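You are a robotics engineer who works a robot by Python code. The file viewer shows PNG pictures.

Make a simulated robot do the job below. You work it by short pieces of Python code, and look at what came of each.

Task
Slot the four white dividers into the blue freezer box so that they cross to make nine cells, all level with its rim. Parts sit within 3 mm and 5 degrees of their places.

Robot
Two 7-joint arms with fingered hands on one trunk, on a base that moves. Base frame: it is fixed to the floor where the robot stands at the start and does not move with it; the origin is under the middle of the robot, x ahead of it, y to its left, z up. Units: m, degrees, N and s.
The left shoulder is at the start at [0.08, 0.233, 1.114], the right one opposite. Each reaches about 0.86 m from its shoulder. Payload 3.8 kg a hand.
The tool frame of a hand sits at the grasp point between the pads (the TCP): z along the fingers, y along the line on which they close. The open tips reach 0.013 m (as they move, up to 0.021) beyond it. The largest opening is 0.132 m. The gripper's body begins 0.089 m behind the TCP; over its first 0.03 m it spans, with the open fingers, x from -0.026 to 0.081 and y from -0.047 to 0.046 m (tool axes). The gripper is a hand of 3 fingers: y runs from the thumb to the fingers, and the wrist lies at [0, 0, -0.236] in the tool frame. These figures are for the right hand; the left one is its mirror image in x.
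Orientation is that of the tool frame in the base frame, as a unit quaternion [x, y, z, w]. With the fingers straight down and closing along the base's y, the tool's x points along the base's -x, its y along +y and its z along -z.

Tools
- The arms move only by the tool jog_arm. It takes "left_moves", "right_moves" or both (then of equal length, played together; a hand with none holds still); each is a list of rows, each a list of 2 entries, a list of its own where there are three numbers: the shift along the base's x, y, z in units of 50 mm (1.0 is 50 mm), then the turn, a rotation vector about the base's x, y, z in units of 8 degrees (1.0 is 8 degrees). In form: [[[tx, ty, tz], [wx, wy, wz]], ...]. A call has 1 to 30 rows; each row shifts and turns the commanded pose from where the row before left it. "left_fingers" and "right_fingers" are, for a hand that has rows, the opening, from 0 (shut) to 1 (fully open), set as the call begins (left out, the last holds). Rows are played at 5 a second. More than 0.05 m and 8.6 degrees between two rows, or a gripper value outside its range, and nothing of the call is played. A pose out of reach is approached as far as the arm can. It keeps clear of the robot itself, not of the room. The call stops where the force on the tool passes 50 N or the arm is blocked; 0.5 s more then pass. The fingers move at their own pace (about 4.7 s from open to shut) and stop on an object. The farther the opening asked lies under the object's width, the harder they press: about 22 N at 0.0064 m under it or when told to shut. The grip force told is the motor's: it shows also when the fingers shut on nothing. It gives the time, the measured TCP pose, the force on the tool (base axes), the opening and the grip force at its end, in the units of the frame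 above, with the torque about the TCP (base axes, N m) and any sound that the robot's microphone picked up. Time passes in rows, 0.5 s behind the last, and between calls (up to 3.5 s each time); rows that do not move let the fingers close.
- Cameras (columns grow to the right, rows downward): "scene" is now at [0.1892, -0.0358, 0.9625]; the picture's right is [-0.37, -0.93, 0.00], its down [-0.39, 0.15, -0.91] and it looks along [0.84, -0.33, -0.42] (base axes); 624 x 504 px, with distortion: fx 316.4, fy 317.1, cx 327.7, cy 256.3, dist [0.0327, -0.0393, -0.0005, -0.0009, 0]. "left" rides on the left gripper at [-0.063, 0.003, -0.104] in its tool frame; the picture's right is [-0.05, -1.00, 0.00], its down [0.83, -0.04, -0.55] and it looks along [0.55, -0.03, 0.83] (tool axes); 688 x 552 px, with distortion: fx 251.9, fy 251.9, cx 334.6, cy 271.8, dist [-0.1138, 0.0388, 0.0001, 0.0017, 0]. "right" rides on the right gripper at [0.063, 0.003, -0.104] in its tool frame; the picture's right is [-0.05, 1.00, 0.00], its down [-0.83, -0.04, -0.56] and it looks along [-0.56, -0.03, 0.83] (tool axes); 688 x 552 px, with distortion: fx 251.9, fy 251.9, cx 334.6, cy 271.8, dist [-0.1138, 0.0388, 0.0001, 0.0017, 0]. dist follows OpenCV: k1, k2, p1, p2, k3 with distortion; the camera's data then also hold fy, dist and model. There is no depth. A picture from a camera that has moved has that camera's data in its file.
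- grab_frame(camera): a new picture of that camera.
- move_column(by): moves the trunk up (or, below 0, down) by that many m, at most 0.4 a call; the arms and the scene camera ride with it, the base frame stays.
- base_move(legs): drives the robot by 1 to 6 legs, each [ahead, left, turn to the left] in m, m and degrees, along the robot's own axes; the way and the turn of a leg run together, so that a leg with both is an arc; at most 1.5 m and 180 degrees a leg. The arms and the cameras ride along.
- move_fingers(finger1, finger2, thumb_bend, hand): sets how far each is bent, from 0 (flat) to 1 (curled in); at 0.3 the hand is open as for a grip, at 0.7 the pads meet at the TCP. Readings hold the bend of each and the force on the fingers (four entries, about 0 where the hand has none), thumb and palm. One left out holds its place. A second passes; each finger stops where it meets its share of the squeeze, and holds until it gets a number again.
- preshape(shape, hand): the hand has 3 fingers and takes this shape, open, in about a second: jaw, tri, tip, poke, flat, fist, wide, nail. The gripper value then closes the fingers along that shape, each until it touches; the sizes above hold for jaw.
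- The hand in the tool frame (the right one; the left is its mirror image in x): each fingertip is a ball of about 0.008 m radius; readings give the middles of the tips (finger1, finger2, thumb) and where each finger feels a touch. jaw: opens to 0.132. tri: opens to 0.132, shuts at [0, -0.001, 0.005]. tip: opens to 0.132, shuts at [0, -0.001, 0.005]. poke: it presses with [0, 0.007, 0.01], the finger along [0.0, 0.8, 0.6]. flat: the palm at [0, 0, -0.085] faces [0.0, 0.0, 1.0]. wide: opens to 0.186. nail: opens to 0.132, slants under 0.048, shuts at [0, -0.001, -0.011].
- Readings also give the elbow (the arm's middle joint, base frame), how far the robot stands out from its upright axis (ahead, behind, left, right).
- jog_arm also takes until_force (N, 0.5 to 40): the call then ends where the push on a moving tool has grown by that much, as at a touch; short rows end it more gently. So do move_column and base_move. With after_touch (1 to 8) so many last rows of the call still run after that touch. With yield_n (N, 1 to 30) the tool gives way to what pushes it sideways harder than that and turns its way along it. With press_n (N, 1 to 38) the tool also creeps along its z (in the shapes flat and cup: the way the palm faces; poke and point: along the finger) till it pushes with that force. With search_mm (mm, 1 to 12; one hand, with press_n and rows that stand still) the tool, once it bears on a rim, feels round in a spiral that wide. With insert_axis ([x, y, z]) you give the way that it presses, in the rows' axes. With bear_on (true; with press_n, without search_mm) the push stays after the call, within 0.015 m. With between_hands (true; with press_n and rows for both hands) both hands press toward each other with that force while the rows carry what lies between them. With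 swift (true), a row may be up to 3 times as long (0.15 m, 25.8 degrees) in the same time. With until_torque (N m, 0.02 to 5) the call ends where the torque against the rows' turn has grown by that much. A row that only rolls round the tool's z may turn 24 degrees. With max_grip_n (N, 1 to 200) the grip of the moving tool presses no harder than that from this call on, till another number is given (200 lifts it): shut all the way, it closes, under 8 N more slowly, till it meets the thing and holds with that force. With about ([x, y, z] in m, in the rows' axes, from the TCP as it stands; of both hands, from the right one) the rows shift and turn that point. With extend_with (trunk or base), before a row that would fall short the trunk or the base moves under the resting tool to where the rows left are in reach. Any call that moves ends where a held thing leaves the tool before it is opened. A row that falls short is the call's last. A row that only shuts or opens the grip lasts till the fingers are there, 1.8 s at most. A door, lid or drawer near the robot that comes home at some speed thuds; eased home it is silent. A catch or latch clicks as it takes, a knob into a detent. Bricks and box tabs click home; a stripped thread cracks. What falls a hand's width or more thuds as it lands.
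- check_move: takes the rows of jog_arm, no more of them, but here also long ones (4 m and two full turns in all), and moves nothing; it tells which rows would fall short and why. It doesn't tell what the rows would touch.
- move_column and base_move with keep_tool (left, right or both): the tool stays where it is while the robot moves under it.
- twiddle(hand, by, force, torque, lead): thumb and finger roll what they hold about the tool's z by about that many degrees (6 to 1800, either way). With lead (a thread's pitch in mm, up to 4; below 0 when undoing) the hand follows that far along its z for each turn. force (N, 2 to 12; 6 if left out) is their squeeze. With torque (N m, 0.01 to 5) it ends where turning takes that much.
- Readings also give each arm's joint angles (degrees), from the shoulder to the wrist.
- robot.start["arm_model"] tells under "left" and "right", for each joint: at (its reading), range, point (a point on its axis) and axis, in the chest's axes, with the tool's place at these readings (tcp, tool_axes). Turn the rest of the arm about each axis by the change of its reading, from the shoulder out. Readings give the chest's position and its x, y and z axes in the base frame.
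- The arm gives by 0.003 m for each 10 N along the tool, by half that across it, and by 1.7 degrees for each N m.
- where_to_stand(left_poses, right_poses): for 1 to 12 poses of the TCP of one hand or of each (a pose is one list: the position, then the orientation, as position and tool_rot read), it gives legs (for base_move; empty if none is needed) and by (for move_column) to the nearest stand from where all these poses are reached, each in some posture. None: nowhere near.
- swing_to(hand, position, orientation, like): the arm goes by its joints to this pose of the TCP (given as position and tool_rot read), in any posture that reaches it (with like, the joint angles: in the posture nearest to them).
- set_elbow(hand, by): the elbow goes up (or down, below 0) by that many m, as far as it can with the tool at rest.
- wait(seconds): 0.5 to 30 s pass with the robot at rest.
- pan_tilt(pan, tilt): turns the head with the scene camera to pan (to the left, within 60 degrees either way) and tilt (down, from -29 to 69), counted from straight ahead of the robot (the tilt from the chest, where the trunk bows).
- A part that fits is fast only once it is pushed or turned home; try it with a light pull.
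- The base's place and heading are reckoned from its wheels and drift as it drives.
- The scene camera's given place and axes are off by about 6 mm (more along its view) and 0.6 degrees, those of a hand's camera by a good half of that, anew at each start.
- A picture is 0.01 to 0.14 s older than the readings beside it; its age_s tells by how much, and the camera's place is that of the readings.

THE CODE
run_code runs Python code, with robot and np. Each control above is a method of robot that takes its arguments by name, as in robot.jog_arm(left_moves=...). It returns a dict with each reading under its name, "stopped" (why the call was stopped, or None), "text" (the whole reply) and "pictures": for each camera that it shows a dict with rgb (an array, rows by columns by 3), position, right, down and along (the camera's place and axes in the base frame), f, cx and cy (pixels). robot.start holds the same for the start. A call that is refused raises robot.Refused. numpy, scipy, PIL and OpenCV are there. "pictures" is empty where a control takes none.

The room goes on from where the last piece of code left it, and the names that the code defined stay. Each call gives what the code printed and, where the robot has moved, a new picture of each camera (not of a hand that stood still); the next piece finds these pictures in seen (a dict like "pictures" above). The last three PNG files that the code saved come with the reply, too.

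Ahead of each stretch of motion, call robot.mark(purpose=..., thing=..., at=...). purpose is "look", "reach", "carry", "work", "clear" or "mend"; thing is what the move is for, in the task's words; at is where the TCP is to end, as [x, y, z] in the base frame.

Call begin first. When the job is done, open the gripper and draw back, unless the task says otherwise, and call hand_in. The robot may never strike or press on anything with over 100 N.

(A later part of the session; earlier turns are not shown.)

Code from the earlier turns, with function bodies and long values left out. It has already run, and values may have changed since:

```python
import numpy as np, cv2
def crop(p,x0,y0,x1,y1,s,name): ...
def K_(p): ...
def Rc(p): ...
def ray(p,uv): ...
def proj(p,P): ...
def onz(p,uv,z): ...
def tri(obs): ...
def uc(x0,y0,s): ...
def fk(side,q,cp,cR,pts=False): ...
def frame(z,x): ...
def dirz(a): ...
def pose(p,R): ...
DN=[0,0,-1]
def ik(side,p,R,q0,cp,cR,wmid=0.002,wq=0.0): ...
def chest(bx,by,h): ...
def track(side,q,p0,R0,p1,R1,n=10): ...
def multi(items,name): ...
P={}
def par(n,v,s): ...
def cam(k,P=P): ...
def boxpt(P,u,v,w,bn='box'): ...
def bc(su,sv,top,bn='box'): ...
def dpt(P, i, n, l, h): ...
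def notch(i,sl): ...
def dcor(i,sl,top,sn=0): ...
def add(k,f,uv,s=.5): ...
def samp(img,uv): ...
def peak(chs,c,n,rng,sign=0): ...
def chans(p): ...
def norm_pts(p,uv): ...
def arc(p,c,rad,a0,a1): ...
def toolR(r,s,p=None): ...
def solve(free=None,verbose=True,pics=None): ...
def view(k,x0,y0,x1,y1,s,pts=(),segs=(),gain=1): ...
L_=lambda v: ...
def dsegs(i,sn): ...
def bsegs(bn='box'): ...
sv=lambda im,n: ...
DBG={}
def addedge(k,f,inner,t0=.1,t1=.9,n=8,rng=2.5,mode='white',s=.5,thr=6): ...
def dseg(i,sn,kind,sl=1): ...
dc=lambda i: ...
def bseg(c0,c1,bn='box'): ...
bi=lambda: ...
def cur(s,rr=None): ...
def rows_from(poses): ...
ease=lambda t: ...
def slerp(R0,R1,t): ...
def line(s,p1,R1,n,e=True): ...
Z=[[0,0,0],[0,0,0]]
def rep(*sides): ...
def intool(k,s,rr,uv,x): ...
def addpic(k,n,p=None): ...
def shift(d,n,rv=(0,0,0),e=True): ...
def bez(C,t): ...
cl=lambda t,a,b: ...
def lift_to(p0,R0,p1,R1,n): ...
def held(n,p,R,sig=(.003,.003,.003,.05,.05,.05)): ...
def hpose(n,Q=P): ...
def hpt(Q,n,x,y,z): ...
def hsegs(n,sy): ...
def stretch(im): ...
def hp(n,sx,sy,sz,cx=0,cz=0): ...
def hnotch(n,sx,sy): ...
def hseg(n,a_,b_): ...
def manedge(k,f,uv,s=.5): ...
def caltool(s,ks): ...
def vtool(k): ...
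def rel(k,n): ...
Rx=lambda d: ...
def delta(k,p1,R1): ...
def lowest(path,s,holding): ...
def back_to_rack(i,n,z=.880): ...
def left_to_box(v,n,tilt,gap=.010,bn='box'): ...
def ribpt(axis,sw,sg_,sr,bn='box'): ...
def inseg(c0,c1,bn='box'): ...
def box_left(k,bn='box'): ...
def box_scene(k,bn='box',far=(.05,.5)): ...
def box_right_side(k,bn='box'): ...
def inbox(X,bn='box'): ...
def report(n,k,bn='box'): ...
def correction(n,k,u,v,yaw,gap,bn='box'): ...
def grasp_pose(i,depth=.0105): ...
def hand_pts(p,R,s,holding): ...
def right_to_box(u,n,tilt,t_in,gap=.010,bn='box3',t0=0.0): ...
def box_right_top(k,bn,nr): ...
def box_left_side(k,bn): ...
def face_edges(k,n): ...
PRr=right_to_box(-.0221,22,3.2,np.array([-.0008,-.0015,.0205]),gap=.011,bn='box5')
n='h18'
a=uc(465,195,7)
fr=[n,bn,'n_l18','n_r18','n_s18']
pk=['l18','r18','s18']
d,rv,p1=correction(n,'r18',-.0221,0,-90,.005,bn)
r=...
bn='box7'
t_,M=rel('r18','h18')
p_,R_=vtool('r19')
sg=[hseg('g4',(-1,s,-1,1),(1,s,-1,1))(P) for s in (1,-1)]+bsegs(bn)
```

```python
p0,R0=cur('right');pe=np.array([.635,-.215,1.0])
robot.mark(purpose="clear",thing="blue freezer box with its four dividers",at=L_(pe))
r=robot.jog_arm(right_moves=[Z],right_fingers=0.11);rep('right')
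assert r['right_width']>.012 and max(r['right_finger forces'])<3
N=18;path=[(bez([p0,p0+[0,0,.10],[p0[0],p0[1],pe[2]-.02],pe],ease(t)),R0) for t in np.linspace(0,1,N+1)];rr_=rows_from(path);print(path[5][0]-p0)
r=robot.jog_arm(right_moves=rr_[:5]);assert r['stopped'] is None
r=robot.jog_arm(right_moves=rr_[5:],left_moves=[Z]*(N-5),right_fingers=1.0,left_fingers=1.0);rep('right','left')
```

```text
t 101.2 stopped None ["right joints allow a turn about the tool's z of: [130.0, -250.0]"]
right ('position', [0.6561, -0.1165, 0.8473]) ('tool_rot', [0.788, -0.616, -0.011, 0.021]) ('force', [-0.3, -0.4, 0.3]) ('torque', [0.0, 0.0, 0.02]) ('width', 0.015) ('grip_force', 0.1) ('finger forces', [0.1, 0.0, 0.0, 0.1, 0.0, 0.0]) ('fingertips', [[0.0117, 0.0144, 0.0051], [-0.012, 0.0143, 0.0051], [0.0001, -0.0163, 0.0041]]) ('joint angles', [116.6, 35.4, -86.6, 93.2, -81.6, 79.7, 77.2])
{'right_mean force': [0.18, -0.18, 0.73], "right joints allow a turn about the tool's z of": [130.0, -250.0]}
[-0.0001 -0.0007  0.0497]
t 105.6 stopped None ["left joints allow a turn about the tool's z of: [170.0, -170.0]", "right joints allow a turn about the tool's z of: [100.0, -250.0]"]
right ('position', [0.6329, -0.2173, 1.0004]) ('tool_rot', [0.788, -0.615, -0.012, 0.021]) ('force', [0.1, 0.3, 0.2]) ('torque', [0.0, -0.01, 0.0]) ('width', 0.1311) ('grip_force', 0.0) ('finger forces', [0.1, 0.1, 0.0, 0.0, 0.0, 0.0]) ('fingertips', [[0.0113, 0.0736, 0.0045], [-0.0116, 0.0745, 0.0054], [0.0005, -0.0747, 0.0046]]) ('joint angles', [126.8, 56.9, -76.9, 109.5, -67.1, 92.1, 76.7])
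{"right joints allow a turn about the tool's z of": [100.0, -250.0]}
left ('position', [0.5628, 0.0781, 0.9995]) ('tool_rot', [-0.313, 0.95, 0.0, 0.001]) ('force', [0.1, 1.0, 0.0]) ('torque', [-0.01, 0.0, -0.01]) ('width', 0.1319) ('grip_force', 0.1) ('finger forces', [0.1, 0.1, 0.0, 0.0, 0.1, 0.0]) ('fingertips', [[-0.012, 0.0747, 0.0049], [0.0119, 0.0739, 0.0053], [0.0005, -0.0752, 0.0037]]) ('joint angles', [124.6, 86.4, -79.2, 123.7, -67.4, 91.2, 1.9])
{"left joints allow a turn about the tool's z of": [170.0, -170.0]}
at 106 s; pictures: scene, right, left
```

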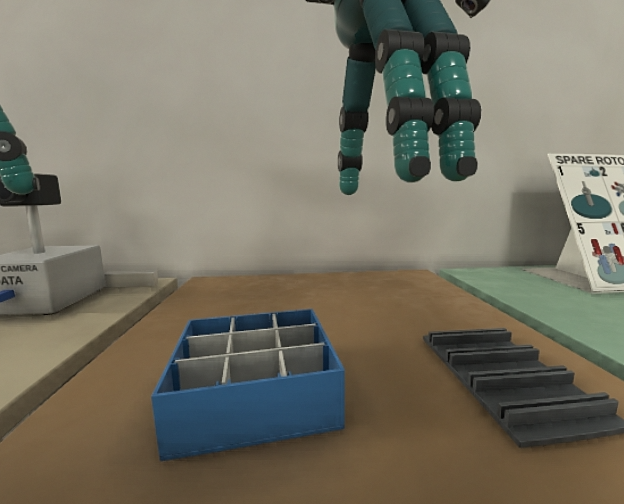

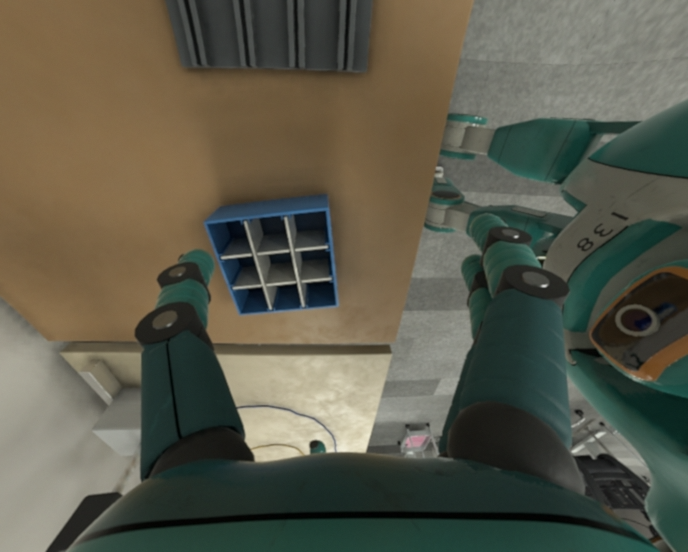

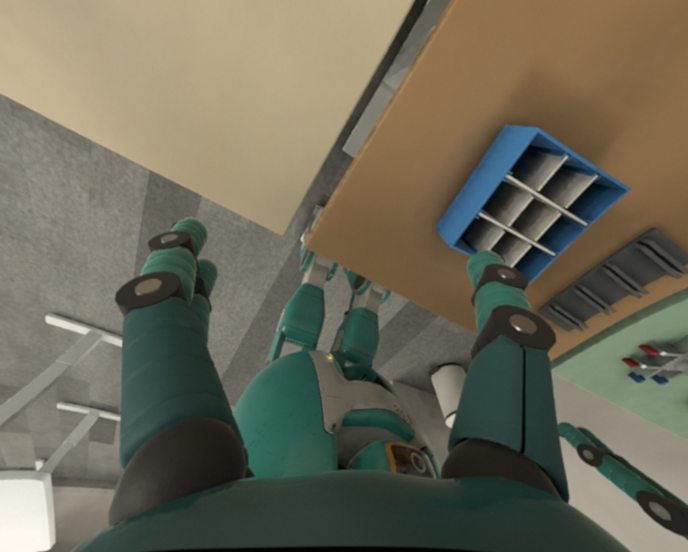

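```python
for k,c in [('r20','right'),('s20','scene'),('l20','left')]: addpic(k,c,robot.grab_frame(camera=c)['pictures'][c])
par('box8',P['box7'].copy(),[.001,.001,.01]);bn='box8'
box_scene('s20',bn,far=(.05,.95))
for k in ['r20','l20']:
    for c0,c1 in [((1,1,1),(1,-1,1)),((-1,1,1),(-1,-1,1))]+([((1,1,1),(-1,1,1)),((1,-1,0),(-1,-1,0))] if k=='r20' else [((1,-1,1),(-1,-1,1)),((1,1,0),(-1,1,0))]): addedge(k,bseg(c0,c1,bn),bi(),mode='blue',rng=3,thr=12)
pk=['r20','s20','l20'];solve([bn]+['n_'+k for k in pk],True,pk)
yw=np.degrees(P[bn][2]);sg=[]
for n,u,v,y in [('f1',0,-.0221,180),('f2',0,.0221,180),('f3',.0221,0,-90),('f4',-.0221,0,-90)]:
    held(n,boxpt(P,u,v,P['bdim'][1]-.024,bn),frame(DN,dirz(yw+y)));sg+=[hseg(n,(-1,s,-1,1),(1,s,-1,1))(P) for s in (1,-1)]
sg+=bsegs(bn)
sv(np.vstack([view('s20',145,302,355,407,6),view('s20',145,302,355,407,6,segs=sg)]),'a.png')
uv=proj(cam('r20'),[bc(*c,t,bn)(P) for c in [(1,1),(1,-1),(-1,-1),(-1,1)] for t in (0,1)]);x0,y0=(uv.min(0)-8).astype(int);x1,y1=(uv.max(0)+8).astype(int)
sv(np.hstack([view('r20',x0,y0,x1,y1,5),view('r20',x0,y0,x1,y1,5,segs=sg)]),'b.png')
```

```text
box8 [ 676.7 -111.2  274.1] +- [0.2 0.2 1.7]
{'s20e': 0.12, 'r20e': 0.35, 'l20e': 0.15}
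at 106 s; pictures: a.png, b.png
```

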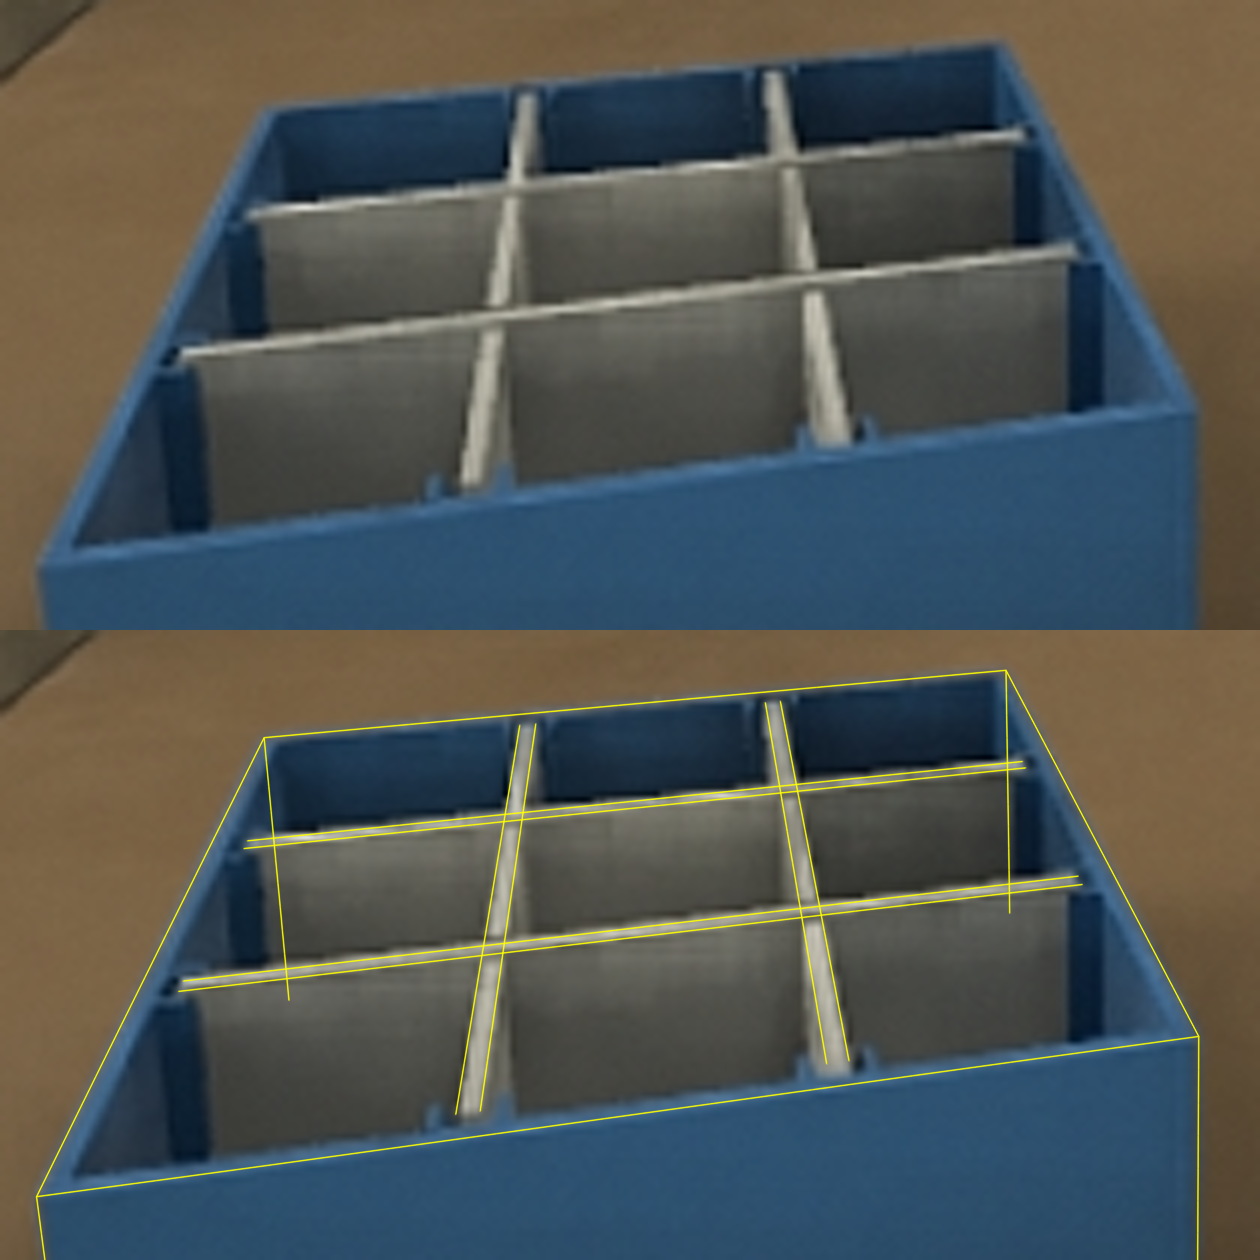

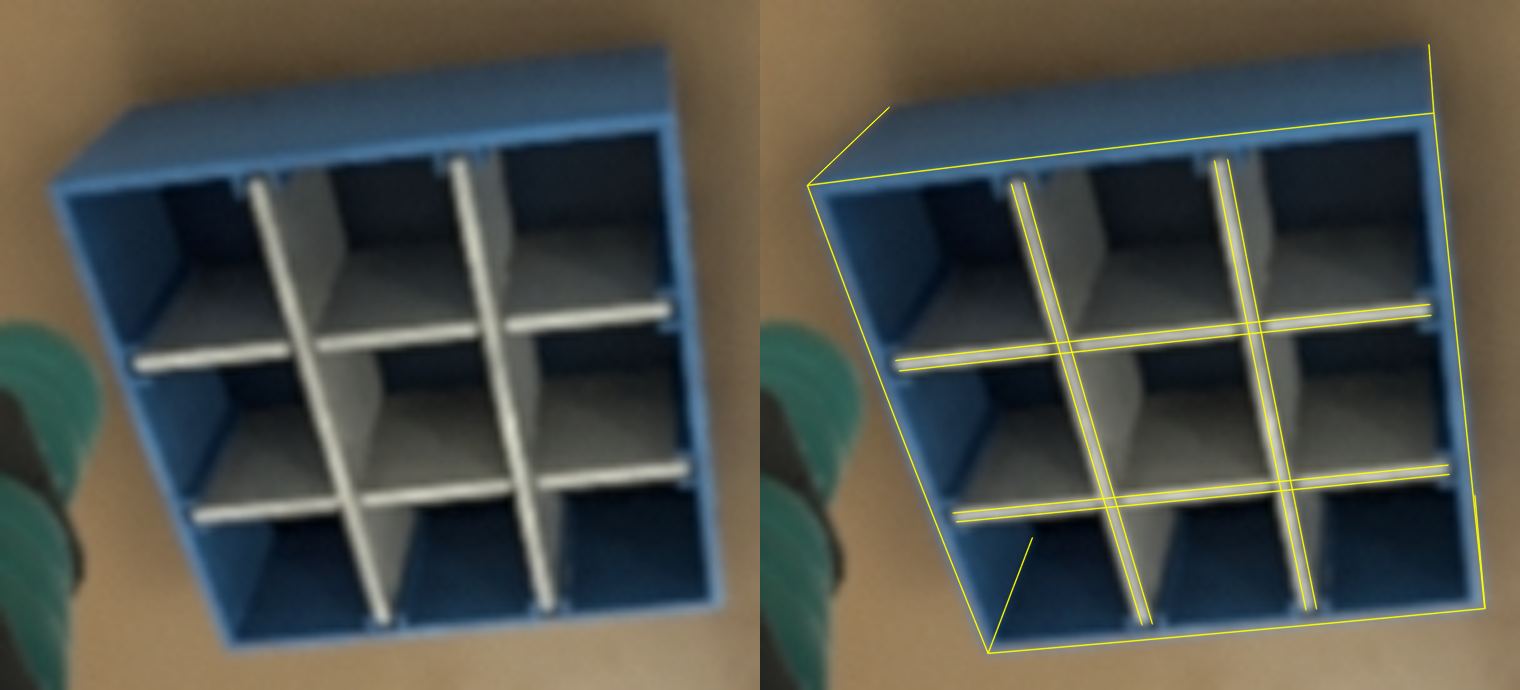

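Request:
hand_in()

```text
Handed in.
```

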